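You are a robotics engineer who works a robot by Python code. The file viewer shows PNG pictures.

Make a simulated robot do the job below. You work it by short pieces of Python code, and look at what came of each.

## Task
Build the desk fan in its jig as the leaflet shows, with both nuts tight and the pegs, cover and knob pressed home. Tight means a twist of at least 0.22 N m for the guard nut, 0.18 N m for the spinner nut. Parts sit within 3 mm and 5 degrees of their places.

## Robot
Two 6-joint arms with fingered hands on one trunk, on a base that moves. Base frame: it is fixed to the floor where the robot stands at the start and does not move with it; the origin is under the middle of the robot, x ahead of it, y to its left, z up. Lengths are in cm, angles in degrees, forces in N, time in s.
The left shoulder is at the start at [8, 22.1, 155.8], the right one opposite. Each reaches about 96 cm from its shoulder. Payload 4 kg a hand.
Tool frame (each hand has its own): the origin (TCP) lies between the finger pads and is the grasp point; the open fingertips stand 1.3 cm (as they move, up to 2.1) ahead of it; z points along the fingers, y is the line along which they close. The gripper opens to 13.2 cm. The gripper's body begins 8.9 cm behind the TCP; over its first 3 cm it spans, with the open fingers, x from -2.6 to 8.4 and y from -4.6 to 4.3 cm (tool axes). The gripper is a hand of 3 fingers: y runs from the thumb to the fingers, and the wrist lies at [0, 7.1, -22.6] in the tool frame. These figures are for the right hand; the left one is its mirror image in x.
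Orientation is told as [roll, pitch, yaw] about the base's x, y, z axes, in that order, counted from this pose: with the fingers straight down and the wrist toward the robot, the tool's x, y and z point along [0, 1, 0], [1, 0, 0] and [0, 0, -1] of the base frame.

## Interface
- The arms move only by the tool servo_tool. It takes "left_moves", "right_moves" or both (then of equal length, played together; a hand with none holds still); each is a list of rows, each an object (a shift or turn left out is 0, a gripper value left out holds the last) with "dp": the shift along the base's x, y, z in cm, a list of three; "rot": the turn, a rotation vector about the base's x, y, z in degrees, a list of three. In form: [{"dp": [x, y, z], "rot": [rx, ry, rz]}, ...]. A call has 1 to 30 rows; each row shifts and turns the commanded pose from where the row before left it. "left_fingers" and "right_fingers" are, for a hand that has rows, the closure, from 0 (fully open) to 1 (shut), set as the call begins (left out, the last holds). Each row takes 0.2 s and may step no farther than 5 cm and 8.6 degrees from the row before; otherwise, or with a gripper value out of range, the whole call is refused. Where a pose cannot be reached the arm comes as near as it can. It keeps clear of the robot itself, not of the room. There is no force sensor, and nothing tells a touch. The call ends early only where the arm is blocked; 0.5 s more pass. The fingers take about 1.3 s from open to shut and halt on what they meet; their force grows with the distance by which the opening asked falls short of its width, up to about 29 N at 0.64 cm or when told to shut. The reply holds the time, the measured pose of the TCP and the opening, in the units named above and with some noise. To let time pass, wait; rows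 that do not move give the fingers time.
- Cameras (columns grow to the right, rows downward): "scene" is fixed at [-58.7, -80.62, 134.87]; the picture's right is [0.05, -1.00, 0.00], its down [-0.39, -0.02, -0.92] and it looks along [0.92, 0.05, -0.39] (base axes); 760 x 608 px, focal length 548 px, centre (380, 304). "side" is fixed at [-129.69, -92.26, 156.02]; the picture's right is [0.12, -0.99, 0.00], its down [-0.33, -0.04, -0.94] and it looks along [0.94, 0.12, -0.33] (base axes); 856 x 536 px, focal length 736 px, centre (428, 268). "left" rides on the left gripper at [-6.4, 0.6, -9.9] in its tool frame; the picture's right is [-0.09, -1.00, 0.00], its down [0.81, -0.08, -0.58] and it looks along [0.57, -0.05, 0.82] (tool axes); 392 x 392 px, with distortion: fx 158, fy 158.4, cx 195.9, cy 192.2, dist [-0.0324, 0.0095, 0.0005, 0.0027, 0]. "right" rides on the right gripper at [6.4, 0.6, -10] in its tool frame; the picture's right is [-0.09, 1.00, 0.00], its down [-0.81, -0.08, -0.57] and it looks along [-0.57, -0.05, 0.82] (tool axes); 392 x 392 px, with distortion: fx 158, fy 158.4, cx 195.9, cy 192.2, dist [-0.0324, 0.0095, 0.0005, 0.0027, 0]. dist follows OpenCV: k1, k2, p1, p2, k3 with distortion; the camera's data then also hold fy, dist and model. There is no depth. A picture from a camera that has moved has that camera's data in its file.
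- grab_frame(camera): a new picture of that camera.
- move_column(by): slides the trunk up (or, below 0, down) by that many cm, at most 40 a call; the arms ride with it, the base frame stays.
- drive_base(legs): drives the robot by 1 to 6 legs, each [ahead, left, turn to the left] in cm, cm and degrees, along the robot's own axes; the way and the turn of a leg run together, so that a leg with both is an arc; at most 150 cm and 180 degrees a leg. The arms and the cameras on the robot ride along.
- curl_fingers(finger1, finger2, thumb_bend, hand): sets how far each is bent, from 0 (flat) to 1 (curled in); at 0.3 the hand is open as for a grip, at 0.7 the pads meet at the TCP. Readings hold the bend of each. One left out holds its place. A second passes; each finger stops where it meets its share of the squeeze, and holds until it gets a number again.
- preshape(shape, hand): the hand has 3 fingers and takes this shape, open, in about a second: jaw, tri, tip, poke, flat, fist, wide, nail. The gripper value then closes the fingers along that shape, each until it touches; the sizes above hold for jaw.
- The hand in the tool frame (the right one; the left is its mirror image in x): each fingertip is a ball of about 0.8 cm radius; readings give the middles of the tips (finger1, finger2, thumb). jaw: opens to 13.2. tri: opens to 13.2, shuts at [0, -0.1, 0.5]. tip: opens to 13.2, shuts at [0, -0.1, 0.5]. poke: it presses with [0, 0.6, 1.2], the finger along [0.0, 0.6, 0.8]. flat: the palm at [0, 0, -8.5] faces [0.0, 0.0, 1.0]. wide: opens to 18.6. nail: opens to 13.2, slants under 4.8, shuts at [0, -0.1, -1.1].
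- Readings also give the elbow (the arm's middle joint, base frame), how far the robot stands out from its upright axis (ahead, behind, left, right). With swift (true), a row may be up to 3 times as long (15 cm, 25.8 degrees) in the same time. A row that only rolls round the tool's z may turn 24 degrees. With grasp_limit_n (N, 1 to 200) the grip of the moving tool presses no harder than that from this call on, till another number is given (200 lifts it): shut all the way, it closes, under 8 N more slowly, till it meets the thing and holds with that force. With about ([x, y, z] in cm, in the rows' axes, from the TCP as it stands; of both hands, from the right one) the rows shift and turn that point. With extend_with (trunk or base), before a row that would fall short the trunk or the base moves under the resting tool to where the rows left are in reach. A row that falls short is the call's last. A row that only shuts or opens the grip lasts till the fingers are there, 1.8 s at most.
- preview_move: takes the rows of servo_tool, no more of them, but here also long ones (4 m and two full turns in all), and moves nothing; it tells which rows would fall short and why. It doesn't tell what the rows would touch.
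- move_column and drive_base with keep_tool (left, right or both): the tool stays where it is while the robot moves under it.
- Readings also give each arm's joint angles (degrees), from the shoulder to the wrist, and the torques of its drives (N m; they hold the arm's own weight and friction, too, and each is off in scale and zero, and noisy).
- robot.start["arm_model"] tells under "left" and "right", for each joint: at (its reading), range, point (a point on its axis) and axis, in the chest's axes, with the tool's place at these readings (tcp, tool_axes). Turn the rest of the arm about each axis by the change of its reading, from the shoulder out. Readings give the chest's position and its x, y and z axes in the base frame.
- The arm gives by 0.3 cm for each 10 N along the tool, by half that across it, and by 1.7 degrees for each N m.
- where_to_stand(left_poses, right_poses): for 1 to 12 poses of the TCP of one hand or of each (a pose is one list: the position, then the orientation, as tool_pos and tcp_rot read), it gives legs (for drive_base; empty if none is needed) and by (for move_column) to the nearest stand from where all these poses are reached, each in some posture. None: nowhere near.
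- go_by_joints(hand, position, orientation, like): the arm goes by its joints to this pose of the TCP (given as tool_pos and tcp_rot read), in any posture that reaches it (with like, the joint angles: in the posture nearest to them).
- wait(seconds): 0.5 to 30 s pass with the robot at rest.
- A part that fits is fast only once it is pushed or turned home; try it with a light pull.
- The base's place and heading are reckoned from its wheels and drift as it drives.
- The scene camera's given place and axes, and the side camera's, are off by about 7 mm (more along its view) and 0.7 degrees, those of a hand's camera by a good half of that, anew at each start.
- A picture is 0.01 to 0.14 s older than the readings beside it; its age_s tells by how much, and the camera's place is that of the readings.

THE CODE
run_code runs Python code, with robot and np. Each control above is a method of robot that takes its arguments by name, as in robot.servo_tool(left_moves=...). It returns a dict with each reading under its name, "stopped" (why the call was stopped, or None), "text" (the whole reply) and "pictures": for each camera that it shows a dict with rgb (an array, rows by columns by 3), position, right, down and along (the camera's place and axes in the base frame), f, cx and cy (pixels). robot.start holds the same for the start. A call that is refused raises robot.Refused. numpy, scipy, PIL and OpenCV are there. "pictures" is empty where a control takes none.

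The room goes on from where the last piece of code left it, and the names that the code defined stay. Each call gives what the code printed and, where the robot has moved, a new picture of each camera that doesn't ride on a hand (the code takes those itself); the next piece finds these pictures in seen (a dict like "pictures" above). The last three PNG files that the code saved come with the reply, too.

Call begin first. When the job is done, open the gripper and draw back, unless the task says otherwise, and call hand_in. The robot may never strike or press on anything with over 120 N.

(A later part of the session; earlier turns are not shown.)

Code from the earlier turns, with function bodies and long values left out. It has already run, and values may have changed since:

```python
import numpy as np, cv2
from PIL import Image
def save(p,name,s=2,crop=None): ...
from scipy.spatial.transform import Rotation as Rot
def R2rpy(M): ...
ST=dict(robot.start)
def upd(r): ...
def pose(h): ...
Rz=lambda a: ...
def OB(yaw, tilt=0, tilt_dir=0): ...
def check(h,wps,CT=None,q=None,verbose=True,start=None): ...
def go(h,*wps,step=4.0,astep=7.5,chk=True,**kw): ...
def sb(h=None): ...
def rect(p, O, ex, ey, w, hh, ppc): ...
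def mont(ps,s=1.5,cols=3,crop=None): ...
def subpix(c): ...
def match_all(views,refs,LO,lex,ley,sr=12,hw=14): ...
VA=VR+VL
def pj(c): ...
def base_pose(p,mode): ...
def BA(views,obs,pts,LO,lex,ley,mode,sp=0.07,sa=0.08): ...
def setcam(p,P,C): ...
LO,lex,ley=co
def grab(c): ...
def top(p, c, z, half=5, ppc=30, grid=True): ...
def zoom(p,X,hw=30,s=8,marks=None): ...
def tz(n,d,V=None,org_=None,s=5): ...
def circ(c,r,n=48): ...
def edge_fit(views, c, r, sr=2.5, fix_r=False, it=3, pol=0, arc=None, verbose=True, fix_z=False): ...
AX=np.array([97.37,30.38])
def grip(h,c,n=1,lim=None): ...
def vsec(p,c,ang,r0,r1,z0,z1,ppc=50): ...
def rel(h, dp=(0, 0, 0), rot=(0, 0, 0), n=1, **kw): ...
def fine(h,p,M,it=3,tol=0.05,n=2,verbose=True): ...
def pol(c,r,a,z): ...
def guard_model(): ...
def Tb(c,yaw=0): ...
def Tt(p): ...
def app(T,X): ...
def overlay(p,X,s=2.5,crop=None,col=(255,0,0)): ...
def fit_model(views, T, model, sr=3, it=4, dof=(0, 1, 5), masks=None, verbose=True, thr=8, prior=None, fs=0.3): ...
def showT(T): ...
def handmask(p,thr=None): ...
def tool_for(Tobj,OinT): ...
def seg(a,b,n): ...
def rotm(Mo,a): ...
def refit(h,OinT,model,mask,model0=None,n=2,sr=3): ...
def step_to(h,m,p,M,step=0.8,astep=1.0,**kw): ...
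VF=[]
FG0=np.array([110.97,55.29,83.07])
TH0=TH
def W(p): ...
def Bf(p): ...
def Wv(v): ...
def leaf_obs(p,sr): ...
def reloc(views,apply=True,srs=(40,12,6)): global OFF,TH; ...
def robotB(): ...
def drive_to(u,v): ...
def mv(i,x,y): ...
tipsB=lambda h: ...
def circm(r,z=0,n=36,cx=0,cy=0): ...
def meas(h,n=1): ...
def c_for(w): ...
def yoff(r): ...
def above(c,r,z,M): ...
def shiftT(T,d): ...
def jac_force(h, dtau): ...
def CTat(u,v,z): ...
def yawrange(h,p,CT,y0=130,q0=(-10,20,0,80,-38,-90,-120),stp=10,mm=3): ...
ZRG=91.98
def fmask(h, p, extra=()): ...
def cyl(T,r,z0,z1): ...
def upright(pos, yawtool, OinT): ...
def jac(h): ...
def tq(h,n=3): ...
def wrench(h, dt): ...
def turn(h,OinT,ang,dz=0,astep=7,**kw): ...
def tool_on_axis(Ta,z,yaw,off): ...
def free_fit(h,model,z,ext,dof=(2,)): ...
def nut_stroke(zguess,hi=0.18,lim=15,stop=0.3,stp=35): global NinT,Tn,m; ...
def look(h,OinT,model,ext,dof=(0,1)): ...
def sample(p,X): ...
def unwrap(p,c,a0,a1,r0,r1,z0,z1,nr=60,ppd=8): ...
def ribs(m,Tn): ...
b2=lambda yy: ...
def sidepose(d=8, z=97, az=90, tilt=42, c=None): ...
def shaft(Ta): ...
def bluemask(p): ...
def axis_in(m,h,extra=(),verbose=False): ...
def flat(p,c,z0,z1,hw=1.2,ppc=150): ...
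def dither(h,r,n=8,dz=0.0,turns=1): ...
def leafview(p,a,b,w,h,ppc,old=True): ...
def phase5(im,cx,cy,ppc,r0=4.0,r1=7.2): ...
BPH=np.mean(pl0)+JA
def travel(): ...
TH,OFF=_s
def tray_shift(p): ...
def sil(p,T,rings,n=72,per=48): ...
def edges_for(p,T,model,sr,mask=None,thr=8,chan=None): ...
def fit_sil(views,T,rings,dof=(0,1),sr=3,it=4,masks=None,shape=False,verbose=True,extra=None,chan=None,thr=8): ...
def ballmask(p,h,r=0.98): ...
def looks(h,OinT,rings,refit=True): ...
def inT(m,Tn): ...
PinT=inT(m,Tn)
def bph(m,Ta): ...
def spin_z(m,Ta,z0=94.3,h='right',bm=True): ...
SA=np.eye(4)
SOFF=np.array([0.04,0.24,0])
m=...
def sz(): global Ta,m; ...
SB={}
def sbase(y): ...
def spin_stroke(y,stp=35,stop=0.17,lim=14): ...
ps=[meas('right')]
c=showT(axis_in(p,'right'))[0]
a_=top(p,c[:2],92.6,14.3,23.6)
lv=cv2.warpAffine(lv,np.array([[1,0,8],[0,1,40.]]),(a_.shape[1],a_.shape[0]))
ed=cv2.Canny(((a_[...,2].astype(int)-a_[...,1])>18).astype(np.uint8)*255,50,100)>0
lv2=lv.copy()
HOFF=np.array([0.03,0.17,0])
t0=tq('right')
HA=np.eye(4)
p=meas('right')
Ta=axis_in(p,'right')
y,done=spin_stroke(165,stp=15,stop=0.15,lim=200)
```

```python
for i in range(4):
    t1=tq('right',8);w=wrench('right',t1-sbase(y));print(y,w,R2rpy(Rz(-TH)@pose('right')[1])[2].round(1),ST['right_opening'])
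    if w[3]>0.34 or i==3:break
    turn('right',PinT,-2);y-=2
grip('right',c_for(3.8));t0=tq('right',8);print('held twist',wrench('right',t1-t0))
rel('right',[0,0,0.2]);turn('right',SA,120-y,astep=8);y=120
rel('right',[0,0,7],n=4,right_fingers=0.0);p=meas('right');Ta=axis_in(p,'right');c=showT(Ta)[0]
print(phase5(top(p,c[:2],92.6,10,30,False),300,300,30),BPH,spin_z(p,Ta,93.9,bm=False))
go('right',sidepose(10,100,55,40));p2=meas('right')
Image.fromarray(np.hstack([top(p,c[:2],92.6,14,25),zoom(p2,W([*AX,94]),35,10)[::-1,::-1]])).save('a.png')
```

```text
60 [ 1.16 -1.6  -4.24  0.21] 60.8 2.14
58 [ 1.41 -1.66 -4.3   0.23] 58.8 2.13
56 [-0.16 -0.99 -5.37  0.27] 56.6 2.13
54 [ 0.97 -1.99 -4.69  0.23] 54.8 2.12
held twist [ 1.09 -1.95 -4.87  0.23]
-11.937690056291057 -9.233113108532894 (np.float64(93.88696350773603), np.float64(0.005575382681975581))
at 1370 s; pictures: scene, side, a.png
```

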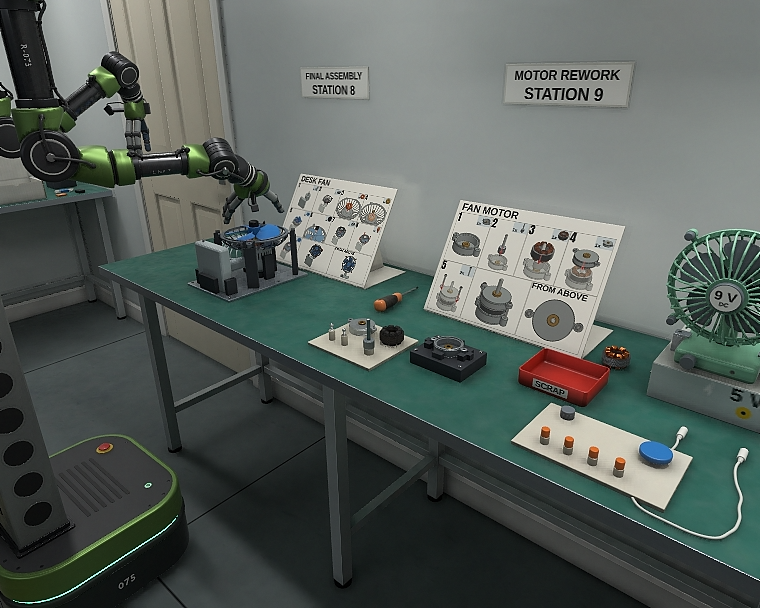

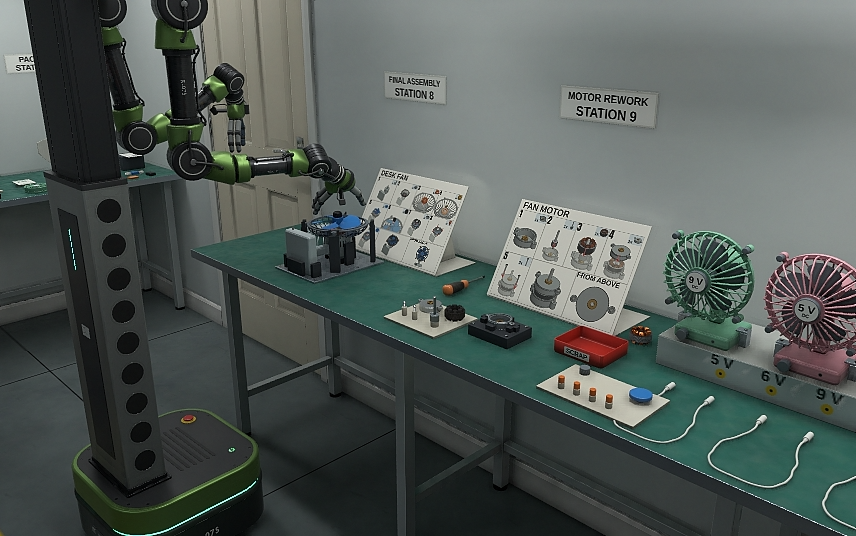

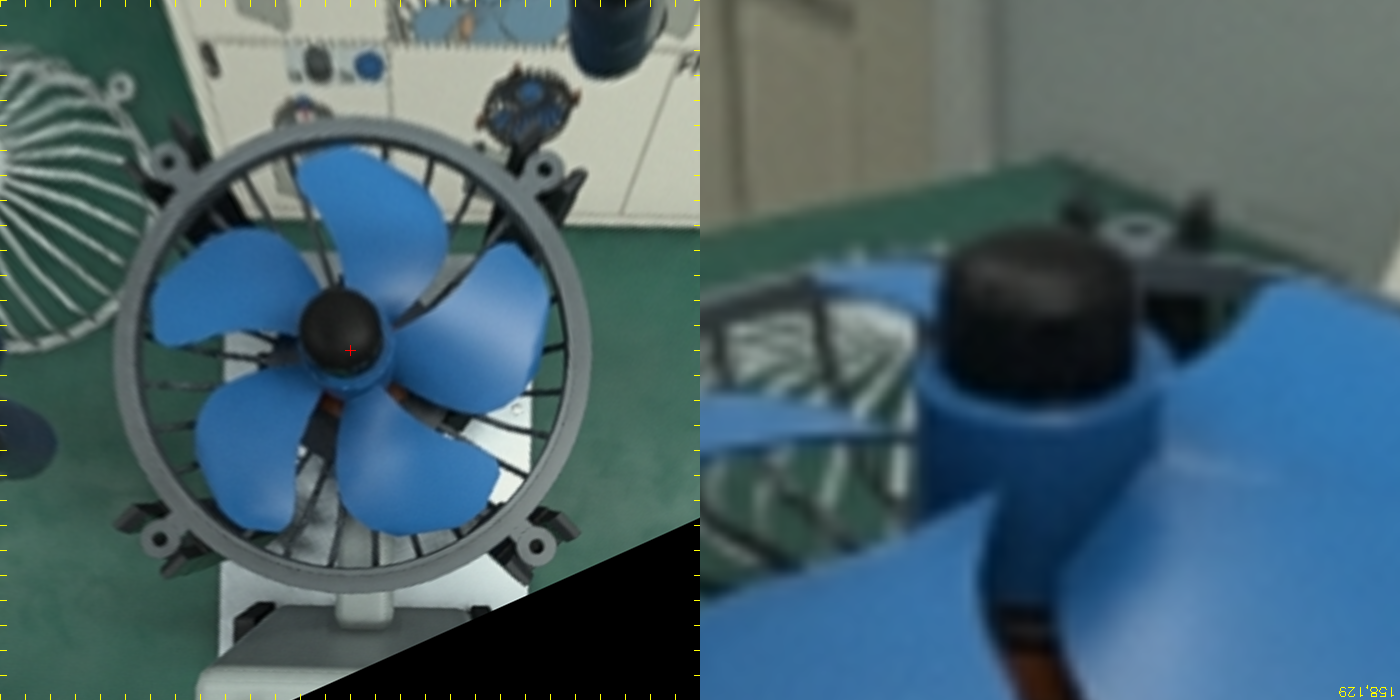

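```python
go('right',(W([*AX,102]),OB(130)));grip('right',c_for(3.8));sz()
step_to('right',m,*tool_on_axis(Ta,96.5,130,SOFF),step=2);sz();step_to('right',m,*tool_on_axis(Ta,93.9+1.33,130,SOFF));y=130
tb=tq('right',8);y0=R2rpy(Rz(-TH)@meas('right')['tM'])[2];b2=lambda yy:tb+sbase(yy)-sbase(130)
grip('right',1.0,lim=200);w=wrench('right',tq('right',4)-tb);print(w,ST['right_opening'],ST['right_fingertips'])
rel('right',[0,0,w[2]*0.035]);print(wrench('right',tq('right',4)-tb));PinT[2,3]=1.33;ims=[]
def sribs(m,Ta): 
    im=unwrap(m,Ta[:3,3]+[0,0,93.9-ZRG],165,270,1.42,1.42,1.3,0,nr=50).astype(float);return np.clip((im-im.min())*4,0,255).astype(np.uint8)
sz();ims.append(sribs(m,Ta))
for i in range(7):
    turn('right',PinT,-2);y-=2;t1=tq('right',8);w=wrench('right',t1-b2(y));sz();ims.append(sribs(m,Ta))
    print(y,w,'lag',(R2rpy(Rz(-TH)@m['tM'])[2]-y0+130-y).round(2),ST['right_opening'])
    if w[3]>0.36:break
grip('right',c_for(3.8));t0=tq('right',8);print('held twist',wrench('right',t1-t0))
Image.fromarray(np.vstack(ims)).save('b.png')
```

```text
[ 0.9  -0.02 -2.04  0.03] 2.28 [[1.21, 1.98, 0.47], [-1.19, 1.76, 0.45], [0.01, -1.77, 0.29]]
[ 0.72  0.06 -0.45  0.04]
128 [-1.72  1.38 -0.67  0.17] lag 0.32 2.25
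126 [-1.22  2.14 -0.46  0.17] lag 0.45 2.25
124 [-1.08  2.49 -0.82  0.23] lag 0.33 2.26
122 [-1.61  2.95 -0.67  0.25] lag 0.66 2.19
120 [1.97 2.74 0.55 0.1 ] lag 0.31 2.17
118 [2.53 2.01 1.38 0.17] lag 0.41 2.11
116 [2.48 1.35 0.11 0.24] lag 0.51 2.22
held twist [2.56 1.18 0.13 0.24]
at 1431 s; pictures: scene, side, b.png
```

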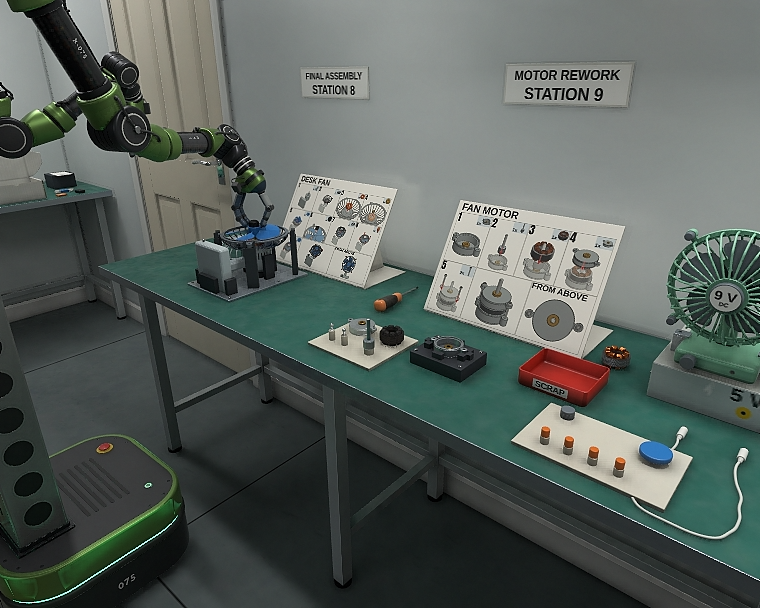

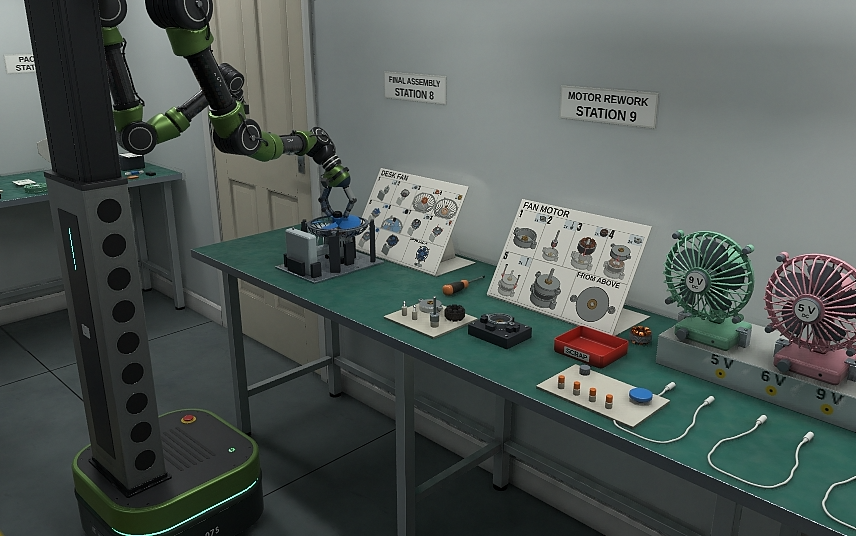

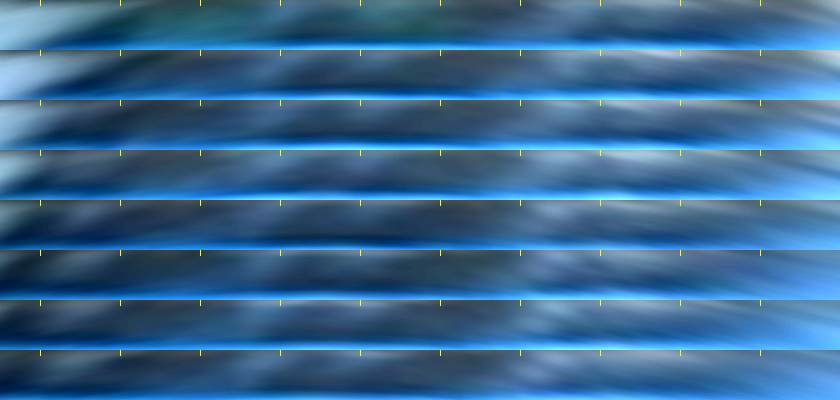

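```python
rel('right',[0,0,0.2]);rel('right',[0,0,7],n=4,right_fingers=0.0);p=meas('right');Ta=axis_in(p,'right');c=showT(Ta)[0]
print(phase5(top(p,c[:2],92.6,10,30,False),300,300,30),BPH,spin_z(p,Ta,93.9,bm=False))
# front guard profile from the earlier views
_s=(TH,OFF.copy());TH,OFF=TH0,np.zeros(3)
ims=[]
for pv,a in((VF[2],48.7+12.857*3),(VF[2],48.7-12.857*11),(VF[1],48.7+12.857*0),(VF[0],48.7+12.857*4)):
    ims.append(vsec(pv,FG0,a,0,12,77.5,84,60))
TH,OFF=_s
Image.fromarray(mont(ims,1,2)).save('a.png')
```

```text
-13.44911238621001 -9.233113108532894 (np.float64(93.88860671515896), np.float64(0.009966463296735903))
at 1433 s; pictures: scene, side, a.png
```

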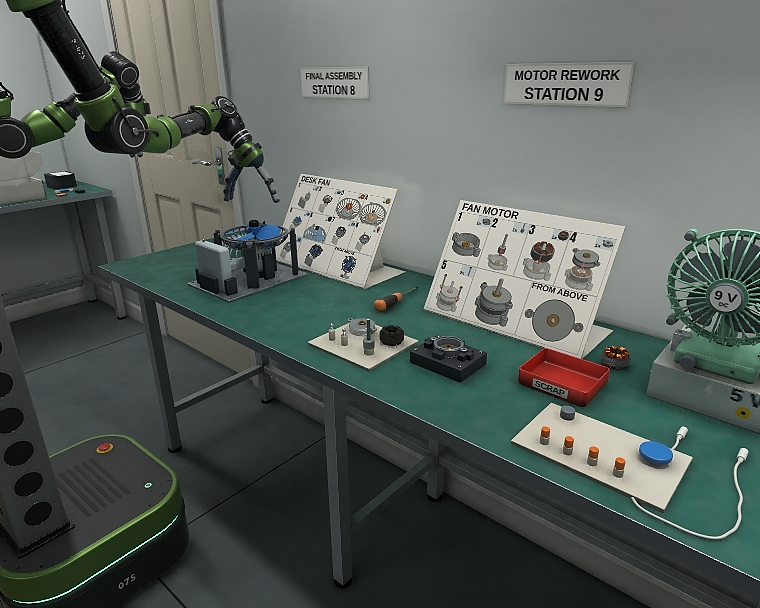

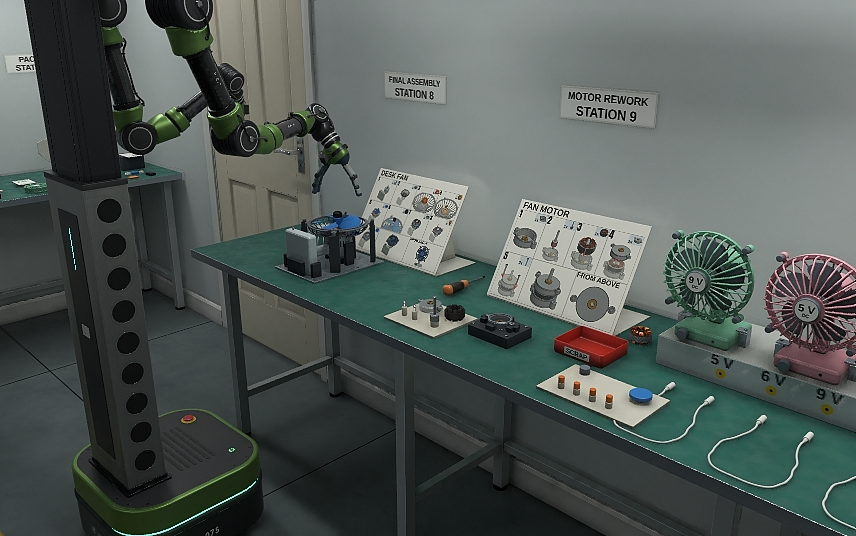

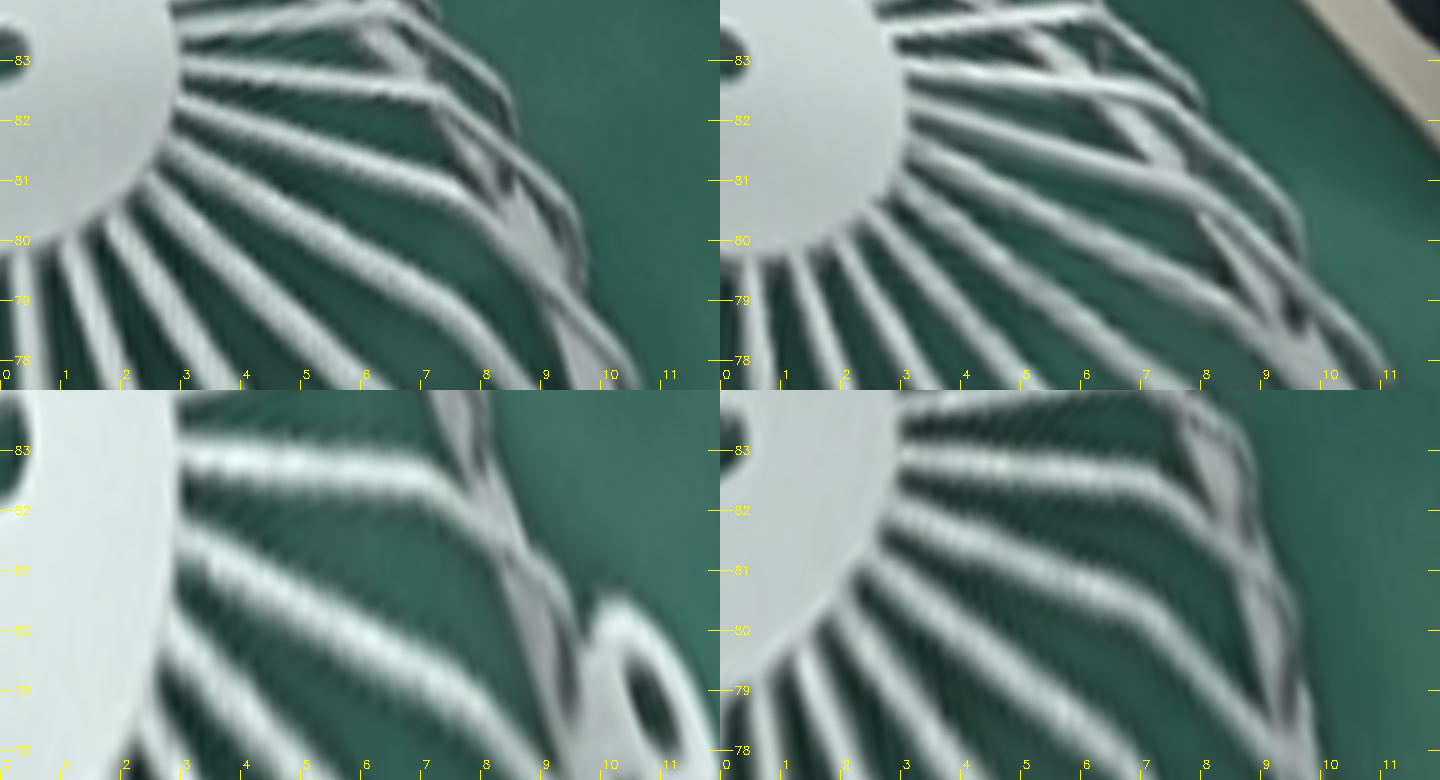

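```python
go('right',(W([90,16,106]),OB(128)))
for u,v,z in((40,34,148),(42,36,146),(42,36,142),(44,38,146)):
    CT=CTat(u,v,z);print(u,v,z,yawrange('left',W([111,55.3,79.5]),CT,140),yawrange('left',W([111,55.3,101]),CT,140),yawrange('left',W([*AX,101]),CT,140),yawrange('left',W([*AX,93]),CT,140))
upd(robot.preshape(shape='wide',hand='left'));ims=[]
def fingerview(p,x,ppc=28):
    T=Tt(p);im=rect(p,app(T,np.array([[x,-12.5,-9.]]))[0],T[:3,1],T[:3,2],25,11,ppc).copy()
    for y in range(-12,13):cv2.line(im,(int((y+12.5)*ppc),im.shape[0]-(12 if y%5==0 else 6)),(int((y+12.5)*ppc),im.shape[0]),(255,255,0),1)
    for z in range(-9,2):cv2.line(im,(0,int((z+9)*ppc)),(12 if z==0 else 6,int((z+9)*ppc)),(255,255,0),1)
    for t in ST[p['h']+'_fingertips']:
        if abs(t[0]-x)<0.5:cv2.circle(im,(int((t[1]+12.5)*ppc),int((t[2]+9)*ppc)),int(0.8*ppc),(255,0,0),1)
    return im
for c in(0.0,0.1,0.17):
    grip('left',c);p=meas('left');print(ST['left_fingertips']);a=fingerview(p,0);b=fingerview(p,-1.2);ims.append(np.hstack([a[:,:350],b[:,350:]]))
grip('left',0.0)
Image.fromarray(np.vstack(ims)).save('b.png')
```

```text
40 34 148 None [-170, -60] [-190, -110] [-190, -90]
42 36 146 [-170, -140] [-170, -80] [-190, -120] [-200, -100]
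42 36 142 [-170, -110] [-170, -90] [-190, -130] [-200, -110]
44 38 146 [-170, -120] [-170, -90] [-200, -120] [-200, -110]
[[-1.23, 10.28, -1.28], [1.18, 10.15, -1.17], [0.06, -10.22, -1.37]]
[[-1.19, 9.18, -0.75], [1.18, 9.19, -0.61], [-0.02, -9.31, -0.82]]
[[-1.21, 8.53, -0.17], [1.17, 8.53, -0.11], [-0.02, -8.62, -0.31]]
at 1441 s; pictures: scene, side, b.png
```

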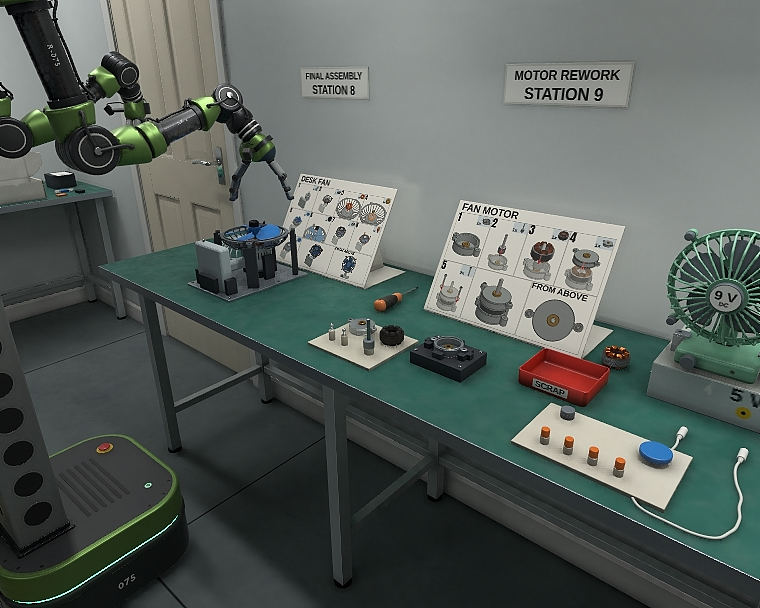

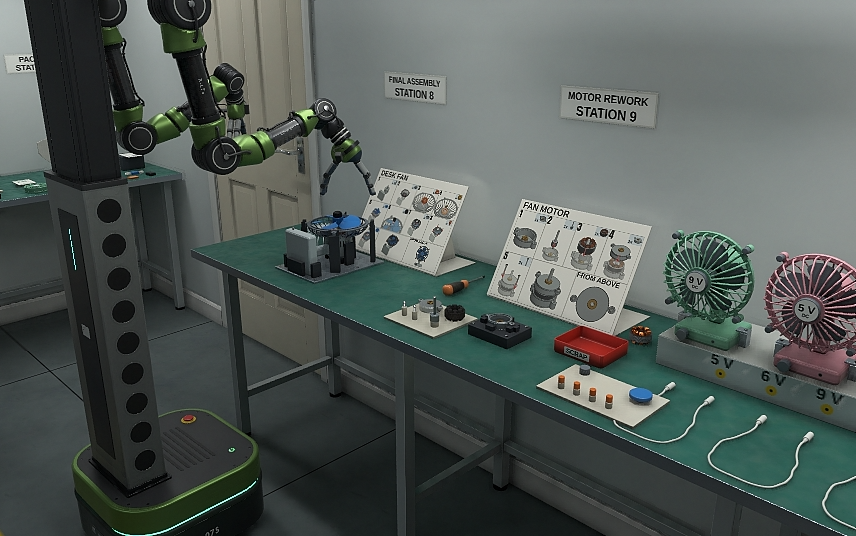

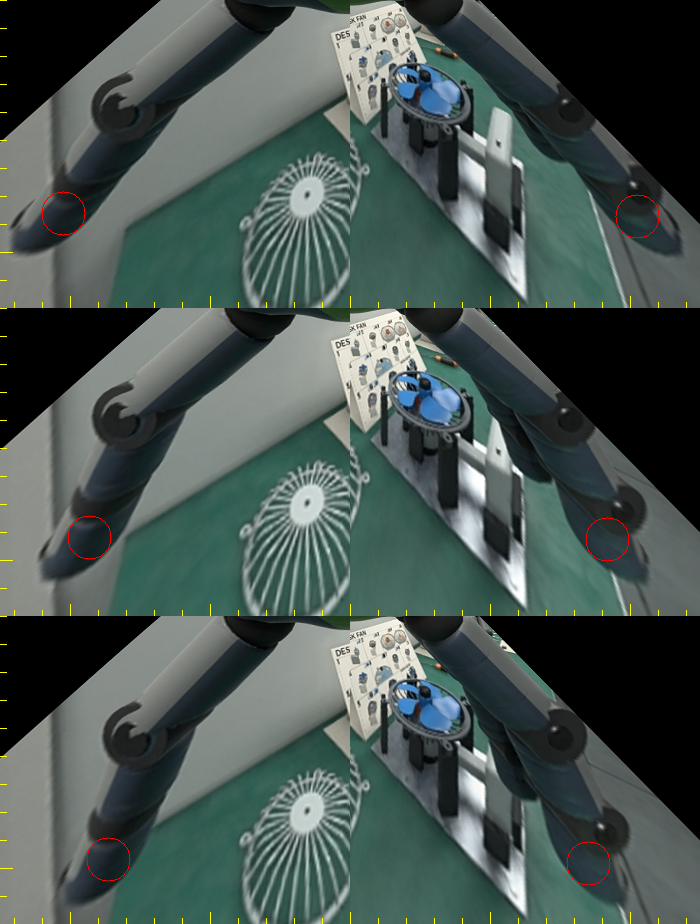

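```python
def front_model():
    P=[circm(2.97,4.97,48),circm(0.45,4.97,12),circm(9.85,0.42,90)]
    for k in range(4):
        a=np.radians(45+90*k);x,y=10.95*np.cos(a),10.95*np.sin(a);P+=[circm(0.84,0.45,16,x,y),circm(0.34,0.45,10,x,y)]
    A=np.vstack(P);S=[]
    for k in range(28):
        for sg in(1,-1):S.append(rotm(seg([4.2,0.15*sg,4.69],[7.0,0.15*sg,4.42],3),45+k*360/28))
    return A,np.vstack([A]+S)
FGM,FGM2=front_model()
go('left',(W([88,62,110]),OB(-135)))
drive_to(42,36);upd(robot.move_column(by=144-ST['chest position'][2]));sb()
go('right',(W([88,8,100]),OB(125)));mA=meas('right')
go('left',(W([98,48,103]),OB(-135)));mB=meas('left');reloc([mA,mB])
GY=48.7+6.43-16*360/28
go('left',(W([110,55,92]),OB(GY)));m=meas('left')
TF=fit_model([m],Tb([110.97,55.29,78.1],3.7),FGM,sr=3,dof=(0,1,2,5));TF=fit_model([m],TF,FGM2,sr=1.5,dof=(0,1,2,5))
save(overlay(m,app(TF,FGM2),2.5),'a.png',1)
```

```text
(array([42.156, 36.291]), np.float64(0.2371066798383481))
left t 1446.0 B [92.158 51.949 95.845] rpy [   0.2     -0.1   -135.063] open 18.56 q [ -17.4    3.7  112.2  -34.5  -93.4 -127.1]
right t 1446.0 B [94.29   5.657 91.725] rpy [ -0.2     0.    127.937] open 13.1 q [   4.6    3.2  105.8  -28.8  -80.6 -134.5]
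reloc n [62, 97] med 0.07 axis shift [-0.023  0.096 -0.032] dTH -0.22
fit (array([110.96,  55.31,  78.03]), array([0.  , 0.  , 3.64])) n 234 med 0.23
fit (array([110.95,  55.31,  78.02]), array([0.  , 0.  , 3.64])) n 399 med 0.24
at 1452 s; pictures: scene, side, a.png
```

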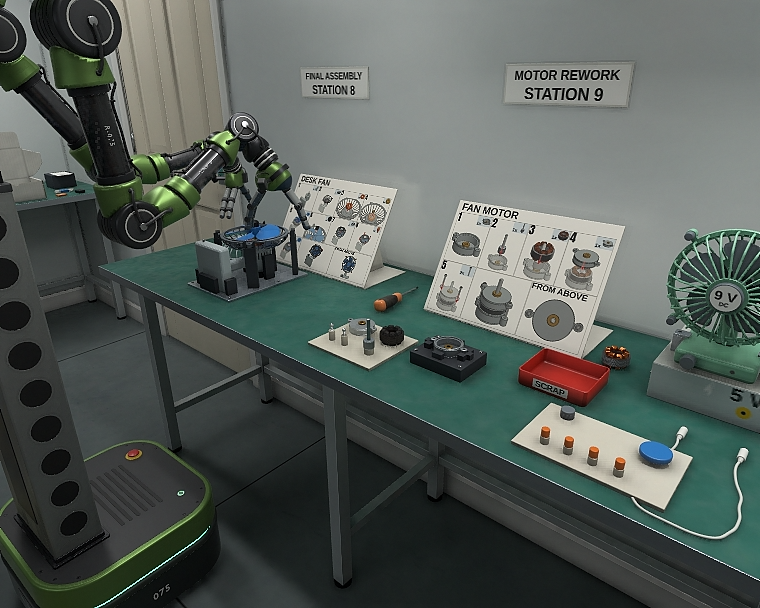

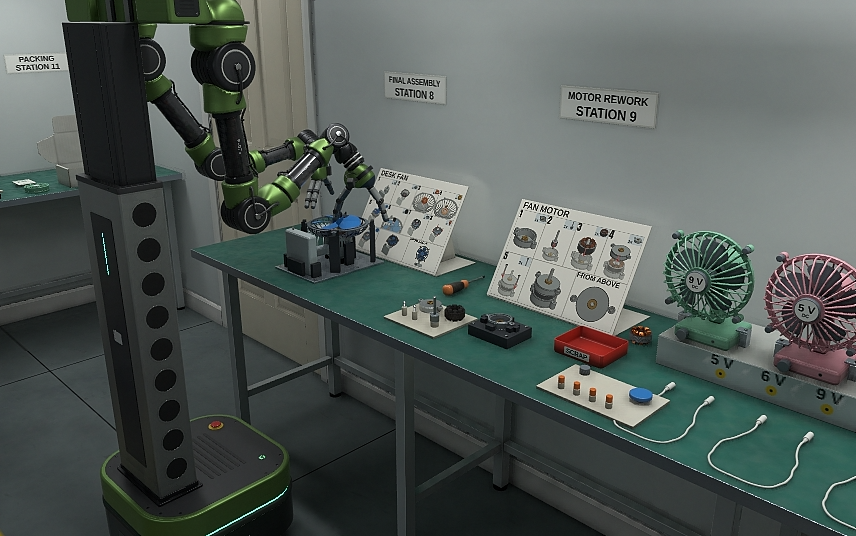

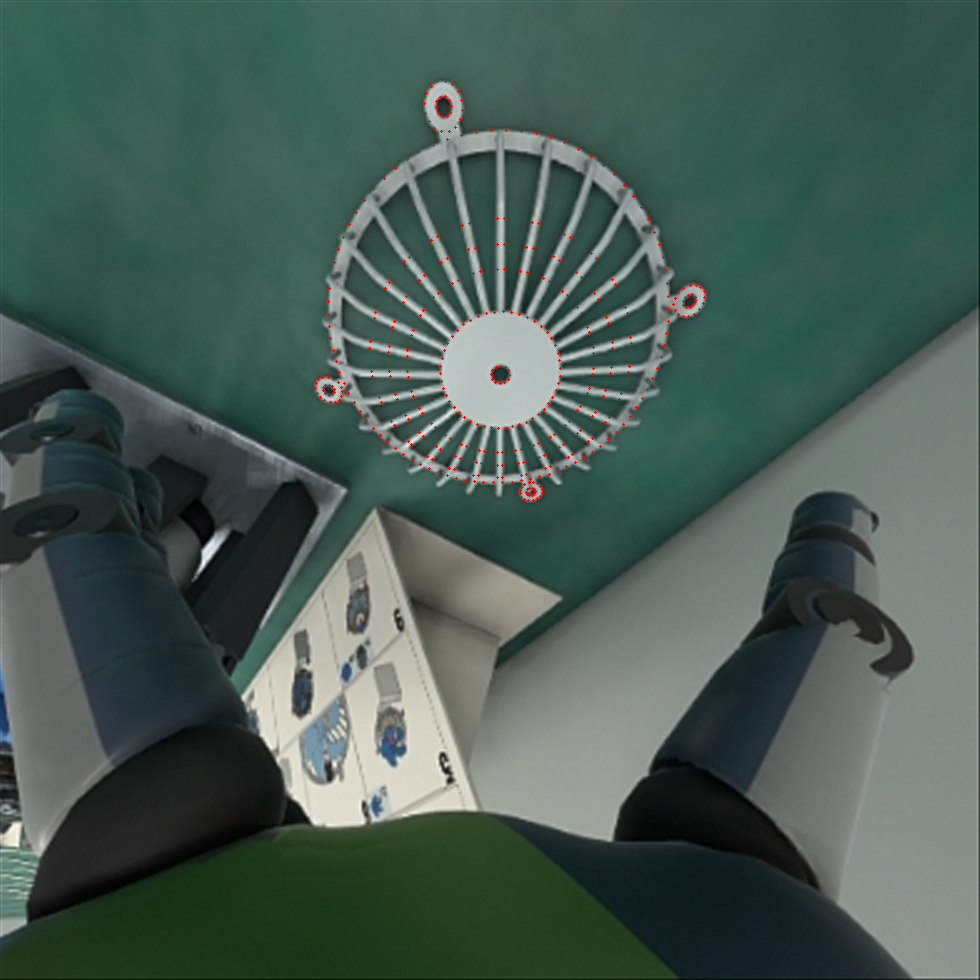

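```python
def fg_grasp(TF,dz=0):
    c,a=showT(TF);y=a[2]+45+6.43-16*360/28;M=OB(y,3.3,y+180)
    d=np.array([np.cos(np.radians(y)),np.sin(np.radians(y)),0])
    return W(c+0.87*d+[0,0,1.48+dz]),M
p,M=fg_grasp(TF);print([Bf(p+M@np.array(t)).round(2) for t in([-1.2,9.55,-0.9],[0,-9.55,-0.95])])
print(check('left',[fg_grasp(TF,4),fg_grasp(TF)]))
step_to('left',m,*fg_grasp(TF,4),step=2,astep=3);m=meas('left');TF=fit_model([m],TF,FGM2,sr=2,dof=(0,1,2,5),masks=[fmask('left',m)])
step_to('left',m,*fg_grasp(TF,1.6));m=meas('left');TF=fit_model([m],TF,FGM2,sr=2,dof=(0,1,2,5),masks=[fmask('left',m)]);t0=tq('left')
step_to('left',m,*fg_grasp(TF,0),step=0.4);m0=meas('left');TF=fit_model([m0],TF,FGM2,sr=2,dof=(0,1,2,5),masks=[fmask('left',m0)]);print(wrench('left',tq('left')-t0))
FinT=inT(m0,TF);print('tips in guard',app(np.linalg.inv(FinT),np.array(ST['left_fingertips'])))
grip('left',0.3,lim=8);m1=meas('left');print(ST['left_opening'],ST['left_fingertips'],wrench('left',tq('left')-t0))
rel('left',[0,0,1.2],n=4);m2=meas('left');print(ST['left_opening'],ST['left_fingertips'],wrench('left',tq('left')-t0))
Image.fromarray(mont([overlay(m,app(Tt(m)@FinT,FGM),1.6) for m in(m0,m1,m2)],1,3)).save('b.png')
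```

```text
[array([101.25,  51.23,  79.85]), array([118.45,  59.53,  81.  ])]
[  -8.   26.    0.   59.  -31.  -53. -131.] 0.0 41
[  -8.   29.    0.   48.  -35.  -46. -125.] 0.0 46
(np.float64(4.2966861645079023e-14), np.float64(35.290315343774694))
fit (array([111.11,  55.22,  77.99]), array([0.  , 0.  , 3.64])) n 377 med 0.25
fit (array([111.05,  55.31,  78.03]), array([0.  , 0.  , 3.59])) n 343 med 0.26
fit (array([110.93,  55.29,  78.01]), array([0.  , 0.  , 3.65])) n 307 med 0.46
[ 0.01  0.12 -0.08  0.01]
tips in guard [[-10.564  -3.637   2.102]
 [ -9.448  -5.808   2.149]
 [  8.42    4.001   3.651]]
17.13 [[-1.21, 9.38, -0.77], [1.18, 9.33, -0.78], [0.03, -9.41, -0.96]] [-0.58  0.28  1.9   0.03]
16.84 [[-1.22, 9.2, -0.64], [1.17, 9.2, -0.7], [-0.05, -9.27, -0.86]] [-0.11 -0.03 -0.57 -0.01]
at 1468 s; pictures: scene, side, b.png
```

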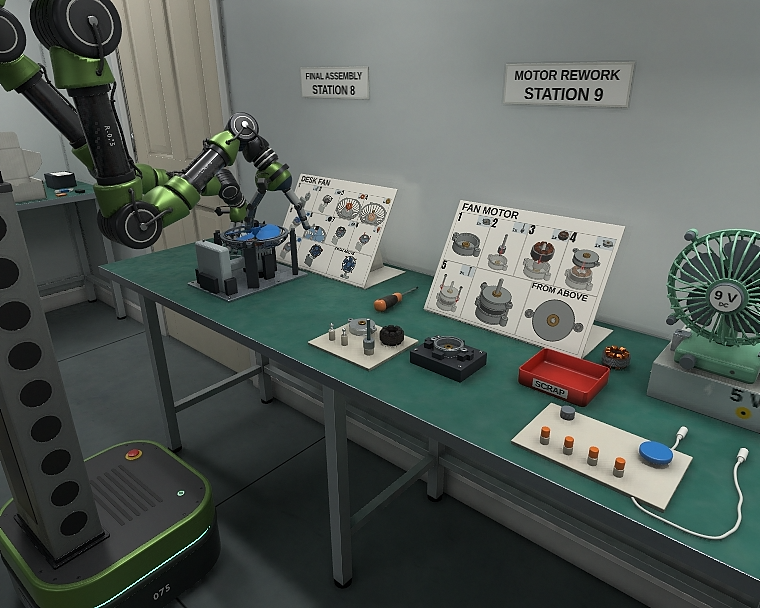

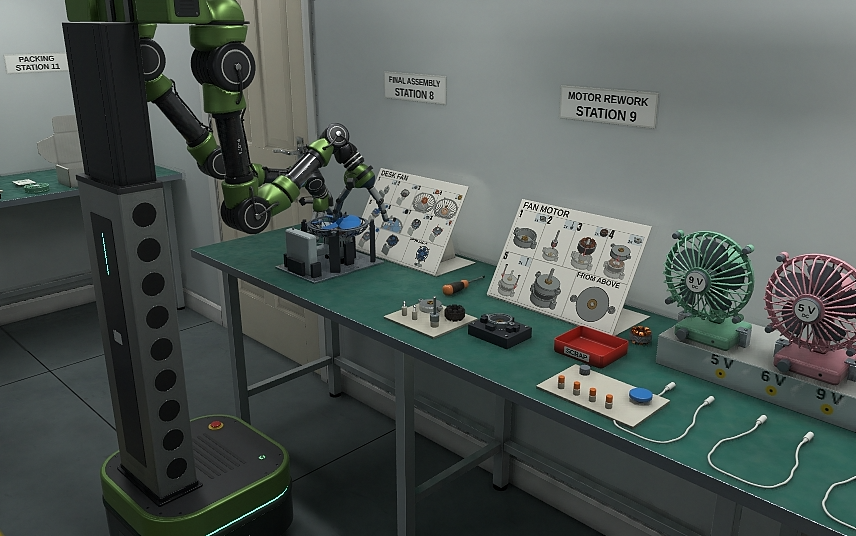

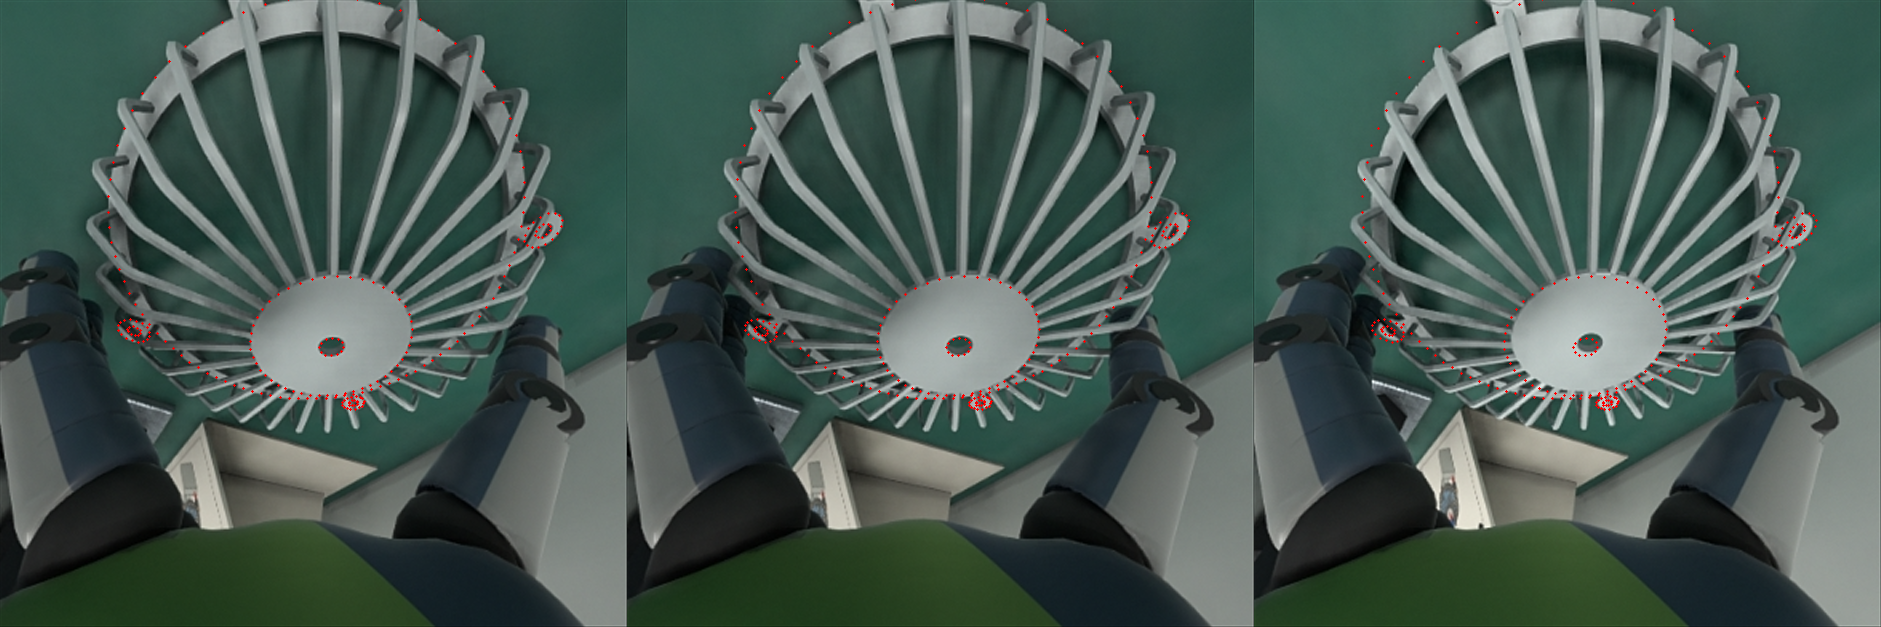

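```python
import inspect
print(FinT.round(2));print(showT(FinT@np.eye(4)))
for i in range(2):
    m=meas('left');mk=fmask('left',m)
    T=Tt(m)@FinT
    T=fit_model([m],T,FGM,sr=5,it=4,dof=range(6),masks=[mk],verbose=False)
    T=fit_model([m],T,FGM2,sr=2.5,it=4,dof=range(6),masks=[mk])
    F2=np.linalg.inv(Tt(m))@T;print(F2[:3,3].round(2),ST['left_fingertips'],Bf(m['tp']))
    if i==0: upd(robot.wait(seconds=3))
save(overlay(m,app(T,FGM2[::3]),2.5),'a.png',1)
print(ST.keys())
```

```text
[[ 0.43 -0.9   0.01 -0.02]
 [-0.9  -0.43 -0.06 -0.77]
 [ 0.05  0.02 -1.    1.58]
 [ 0.    0.    0.    1.  ]]
(array([ 1.14, -1.86,  1.57]), array([178.88,  -3.04, -25.34]))
fit (array([111.21,  55.23,  78.88]), array([-0.6 , -0.1 ,  3.42])) n 309 med 0.28
[ 0.06 -0.94  1.82] [[-1.22, 9.2, -0.64], [1.17, 9.2, -0.7], [-0.05, -9.27, -0.86]] [110.266  54.785  80.65 ]
fit (array([111.26,  55.27,  78.91]), array([-0.43, -0.22,  3.44])) n 305 med 0.27
[ 0.05 -1.01  1.8 ] [[-1.14, 9.1, -0.59], [1.21, 9.13, -0.58], [-0.05, -9.27, -0.86]] [110.266  54.785  80.65 ]
dict_keys(['stopped', 'text', 't', 'left_tool_pos', 'left_tcp_rot', 'left_opening', 'left_shape', 'left_bend', 'left_fingertips', 'left_joint angles', 'left_joint torques', 'left_elbow', 'right_tool_pos', 'right_tcp_rot', 'right_opening', 'right_shape', 'right_bend', 'right_fingertips', 'right_joint angles', 'right_joint torques', 'right_elbow', 'trunk travel left (down, up)', 'robot x, y, heading', 'stands out', 'chest position', 'chest axes', 'pictures', 'arm_model', "left joints allow a turn about the tool's z of", "right joints allow a turn about the tool's z of"])
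at 1472 s; pictures: scene, side, a.png
```

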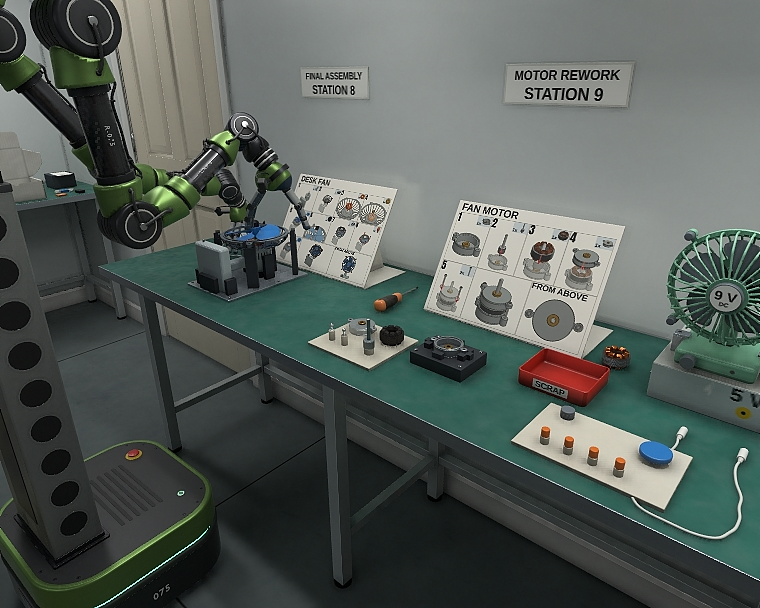

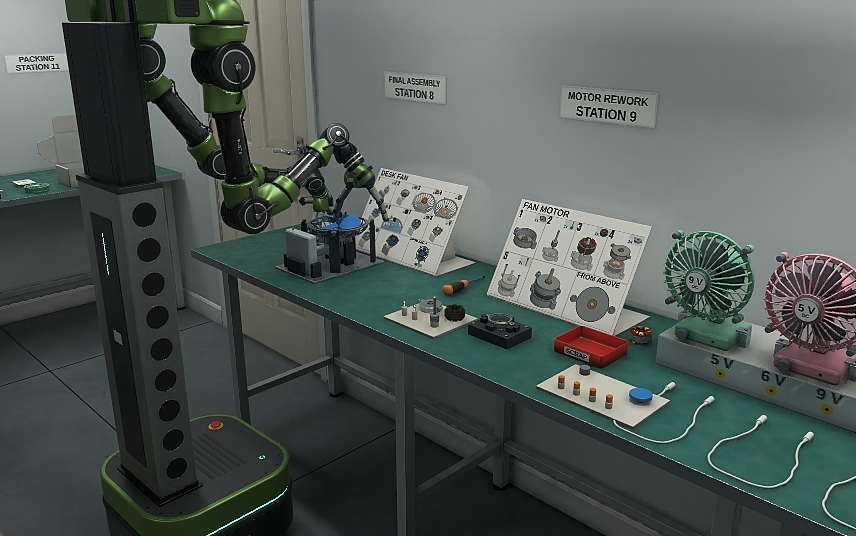

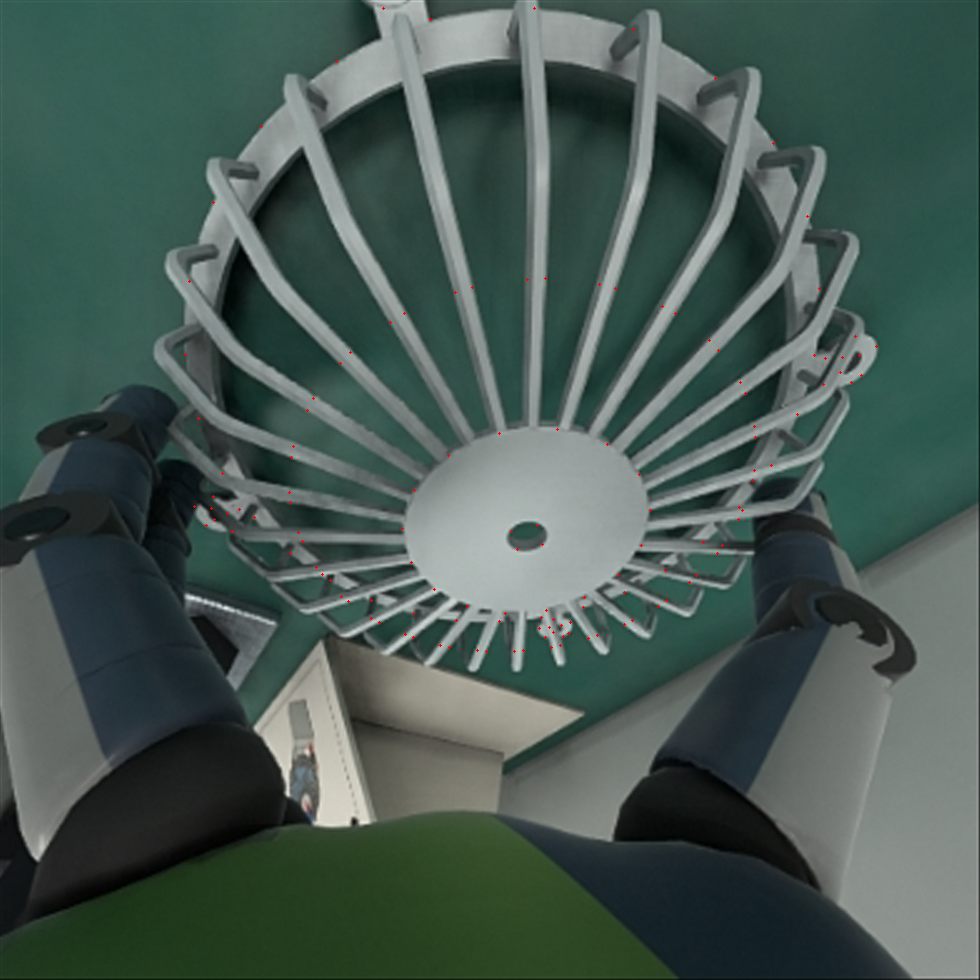

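```python
FinT=F2
def ffit(verbose=True):
    global FinT
    m=meas('left');mk=fmask('left',m)
    T=Tt(m)@FinT
    T=fit_model([m],T,FGM,sr=4,it=4,dof=range(6),masks=[mk],verbose=False)
    T=fit_model([m],T,FGM2,sr=2.5,it=4,dof=range(6),masks=[mk],verbose=verbose)
    FinT=np.linalg.inv(Tt(m))@T
    if verbose: print(ST['t'],FinT[:3,3].round(2),Rot.from_matrix(FinT[:3,:3]).as_euler('xyz',degrees=True).round(2),ST['left_fingertips'],ST['left_bend'])
    return m,T
for i in range(4):
    upd(robot.wait(seconds=3));m,T=ffit()
save(m,'a.png',2.5)
```

```text
fit (array([111.25,  55.25,  78.89]), array([-0.63, -0.39,  3.44])) n 312 med 0.27
1475.4 [ 0.06 -0.99  1.82] [178.23  -2.63 -64.35] [[-1.17, 9.29, -0.63], [1.21, 9.13, -0.58], [-0.05, -9.27, -0.86]] [0.13, 0.14, 0.32]
fit (array([111.22,  55.25,  78.88]), array([-0.43, -0.18,  3.45])) n 309 med 0.28
1478.9 [ 0.05 -0.96  1.83] [178.43  -2.84 -64.36] [[-1.2, 9.17, -0.72], [1.2, 9.05, -0.73], [0.06, -9.22, -0.77]] [0.13, 0.14, 0.32]
fit (array([111.22,  55.25,  78.88]), array([-0.44, -0.12,  3.43])) n 303 med 0.27
1482.5 [ 0.05 -0.96  1.83] [178.42  -2.89 -64.33] [[-1.2, 9.17, -0.72], [1.2, 9.05, -0.73], [0.06, -9.22, -0.77]] [0.13, 0.14, 0.32]
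fit (array([111.22,  55.25,  78.88]), array([-0.44, -0.13,  3.43])) n 307 med 0.26
1486.0 [ 0.05 -0.96  1.83] [178.42  -2.88 -64.34] [[-1.2, 9.17, -0.72], [1.2, 9.05, -0.73], [0.06, -9.22, -0.77]] [0.13, 0.14, 0.32]
at 1486 s; pictures: scene, side, a.png
```

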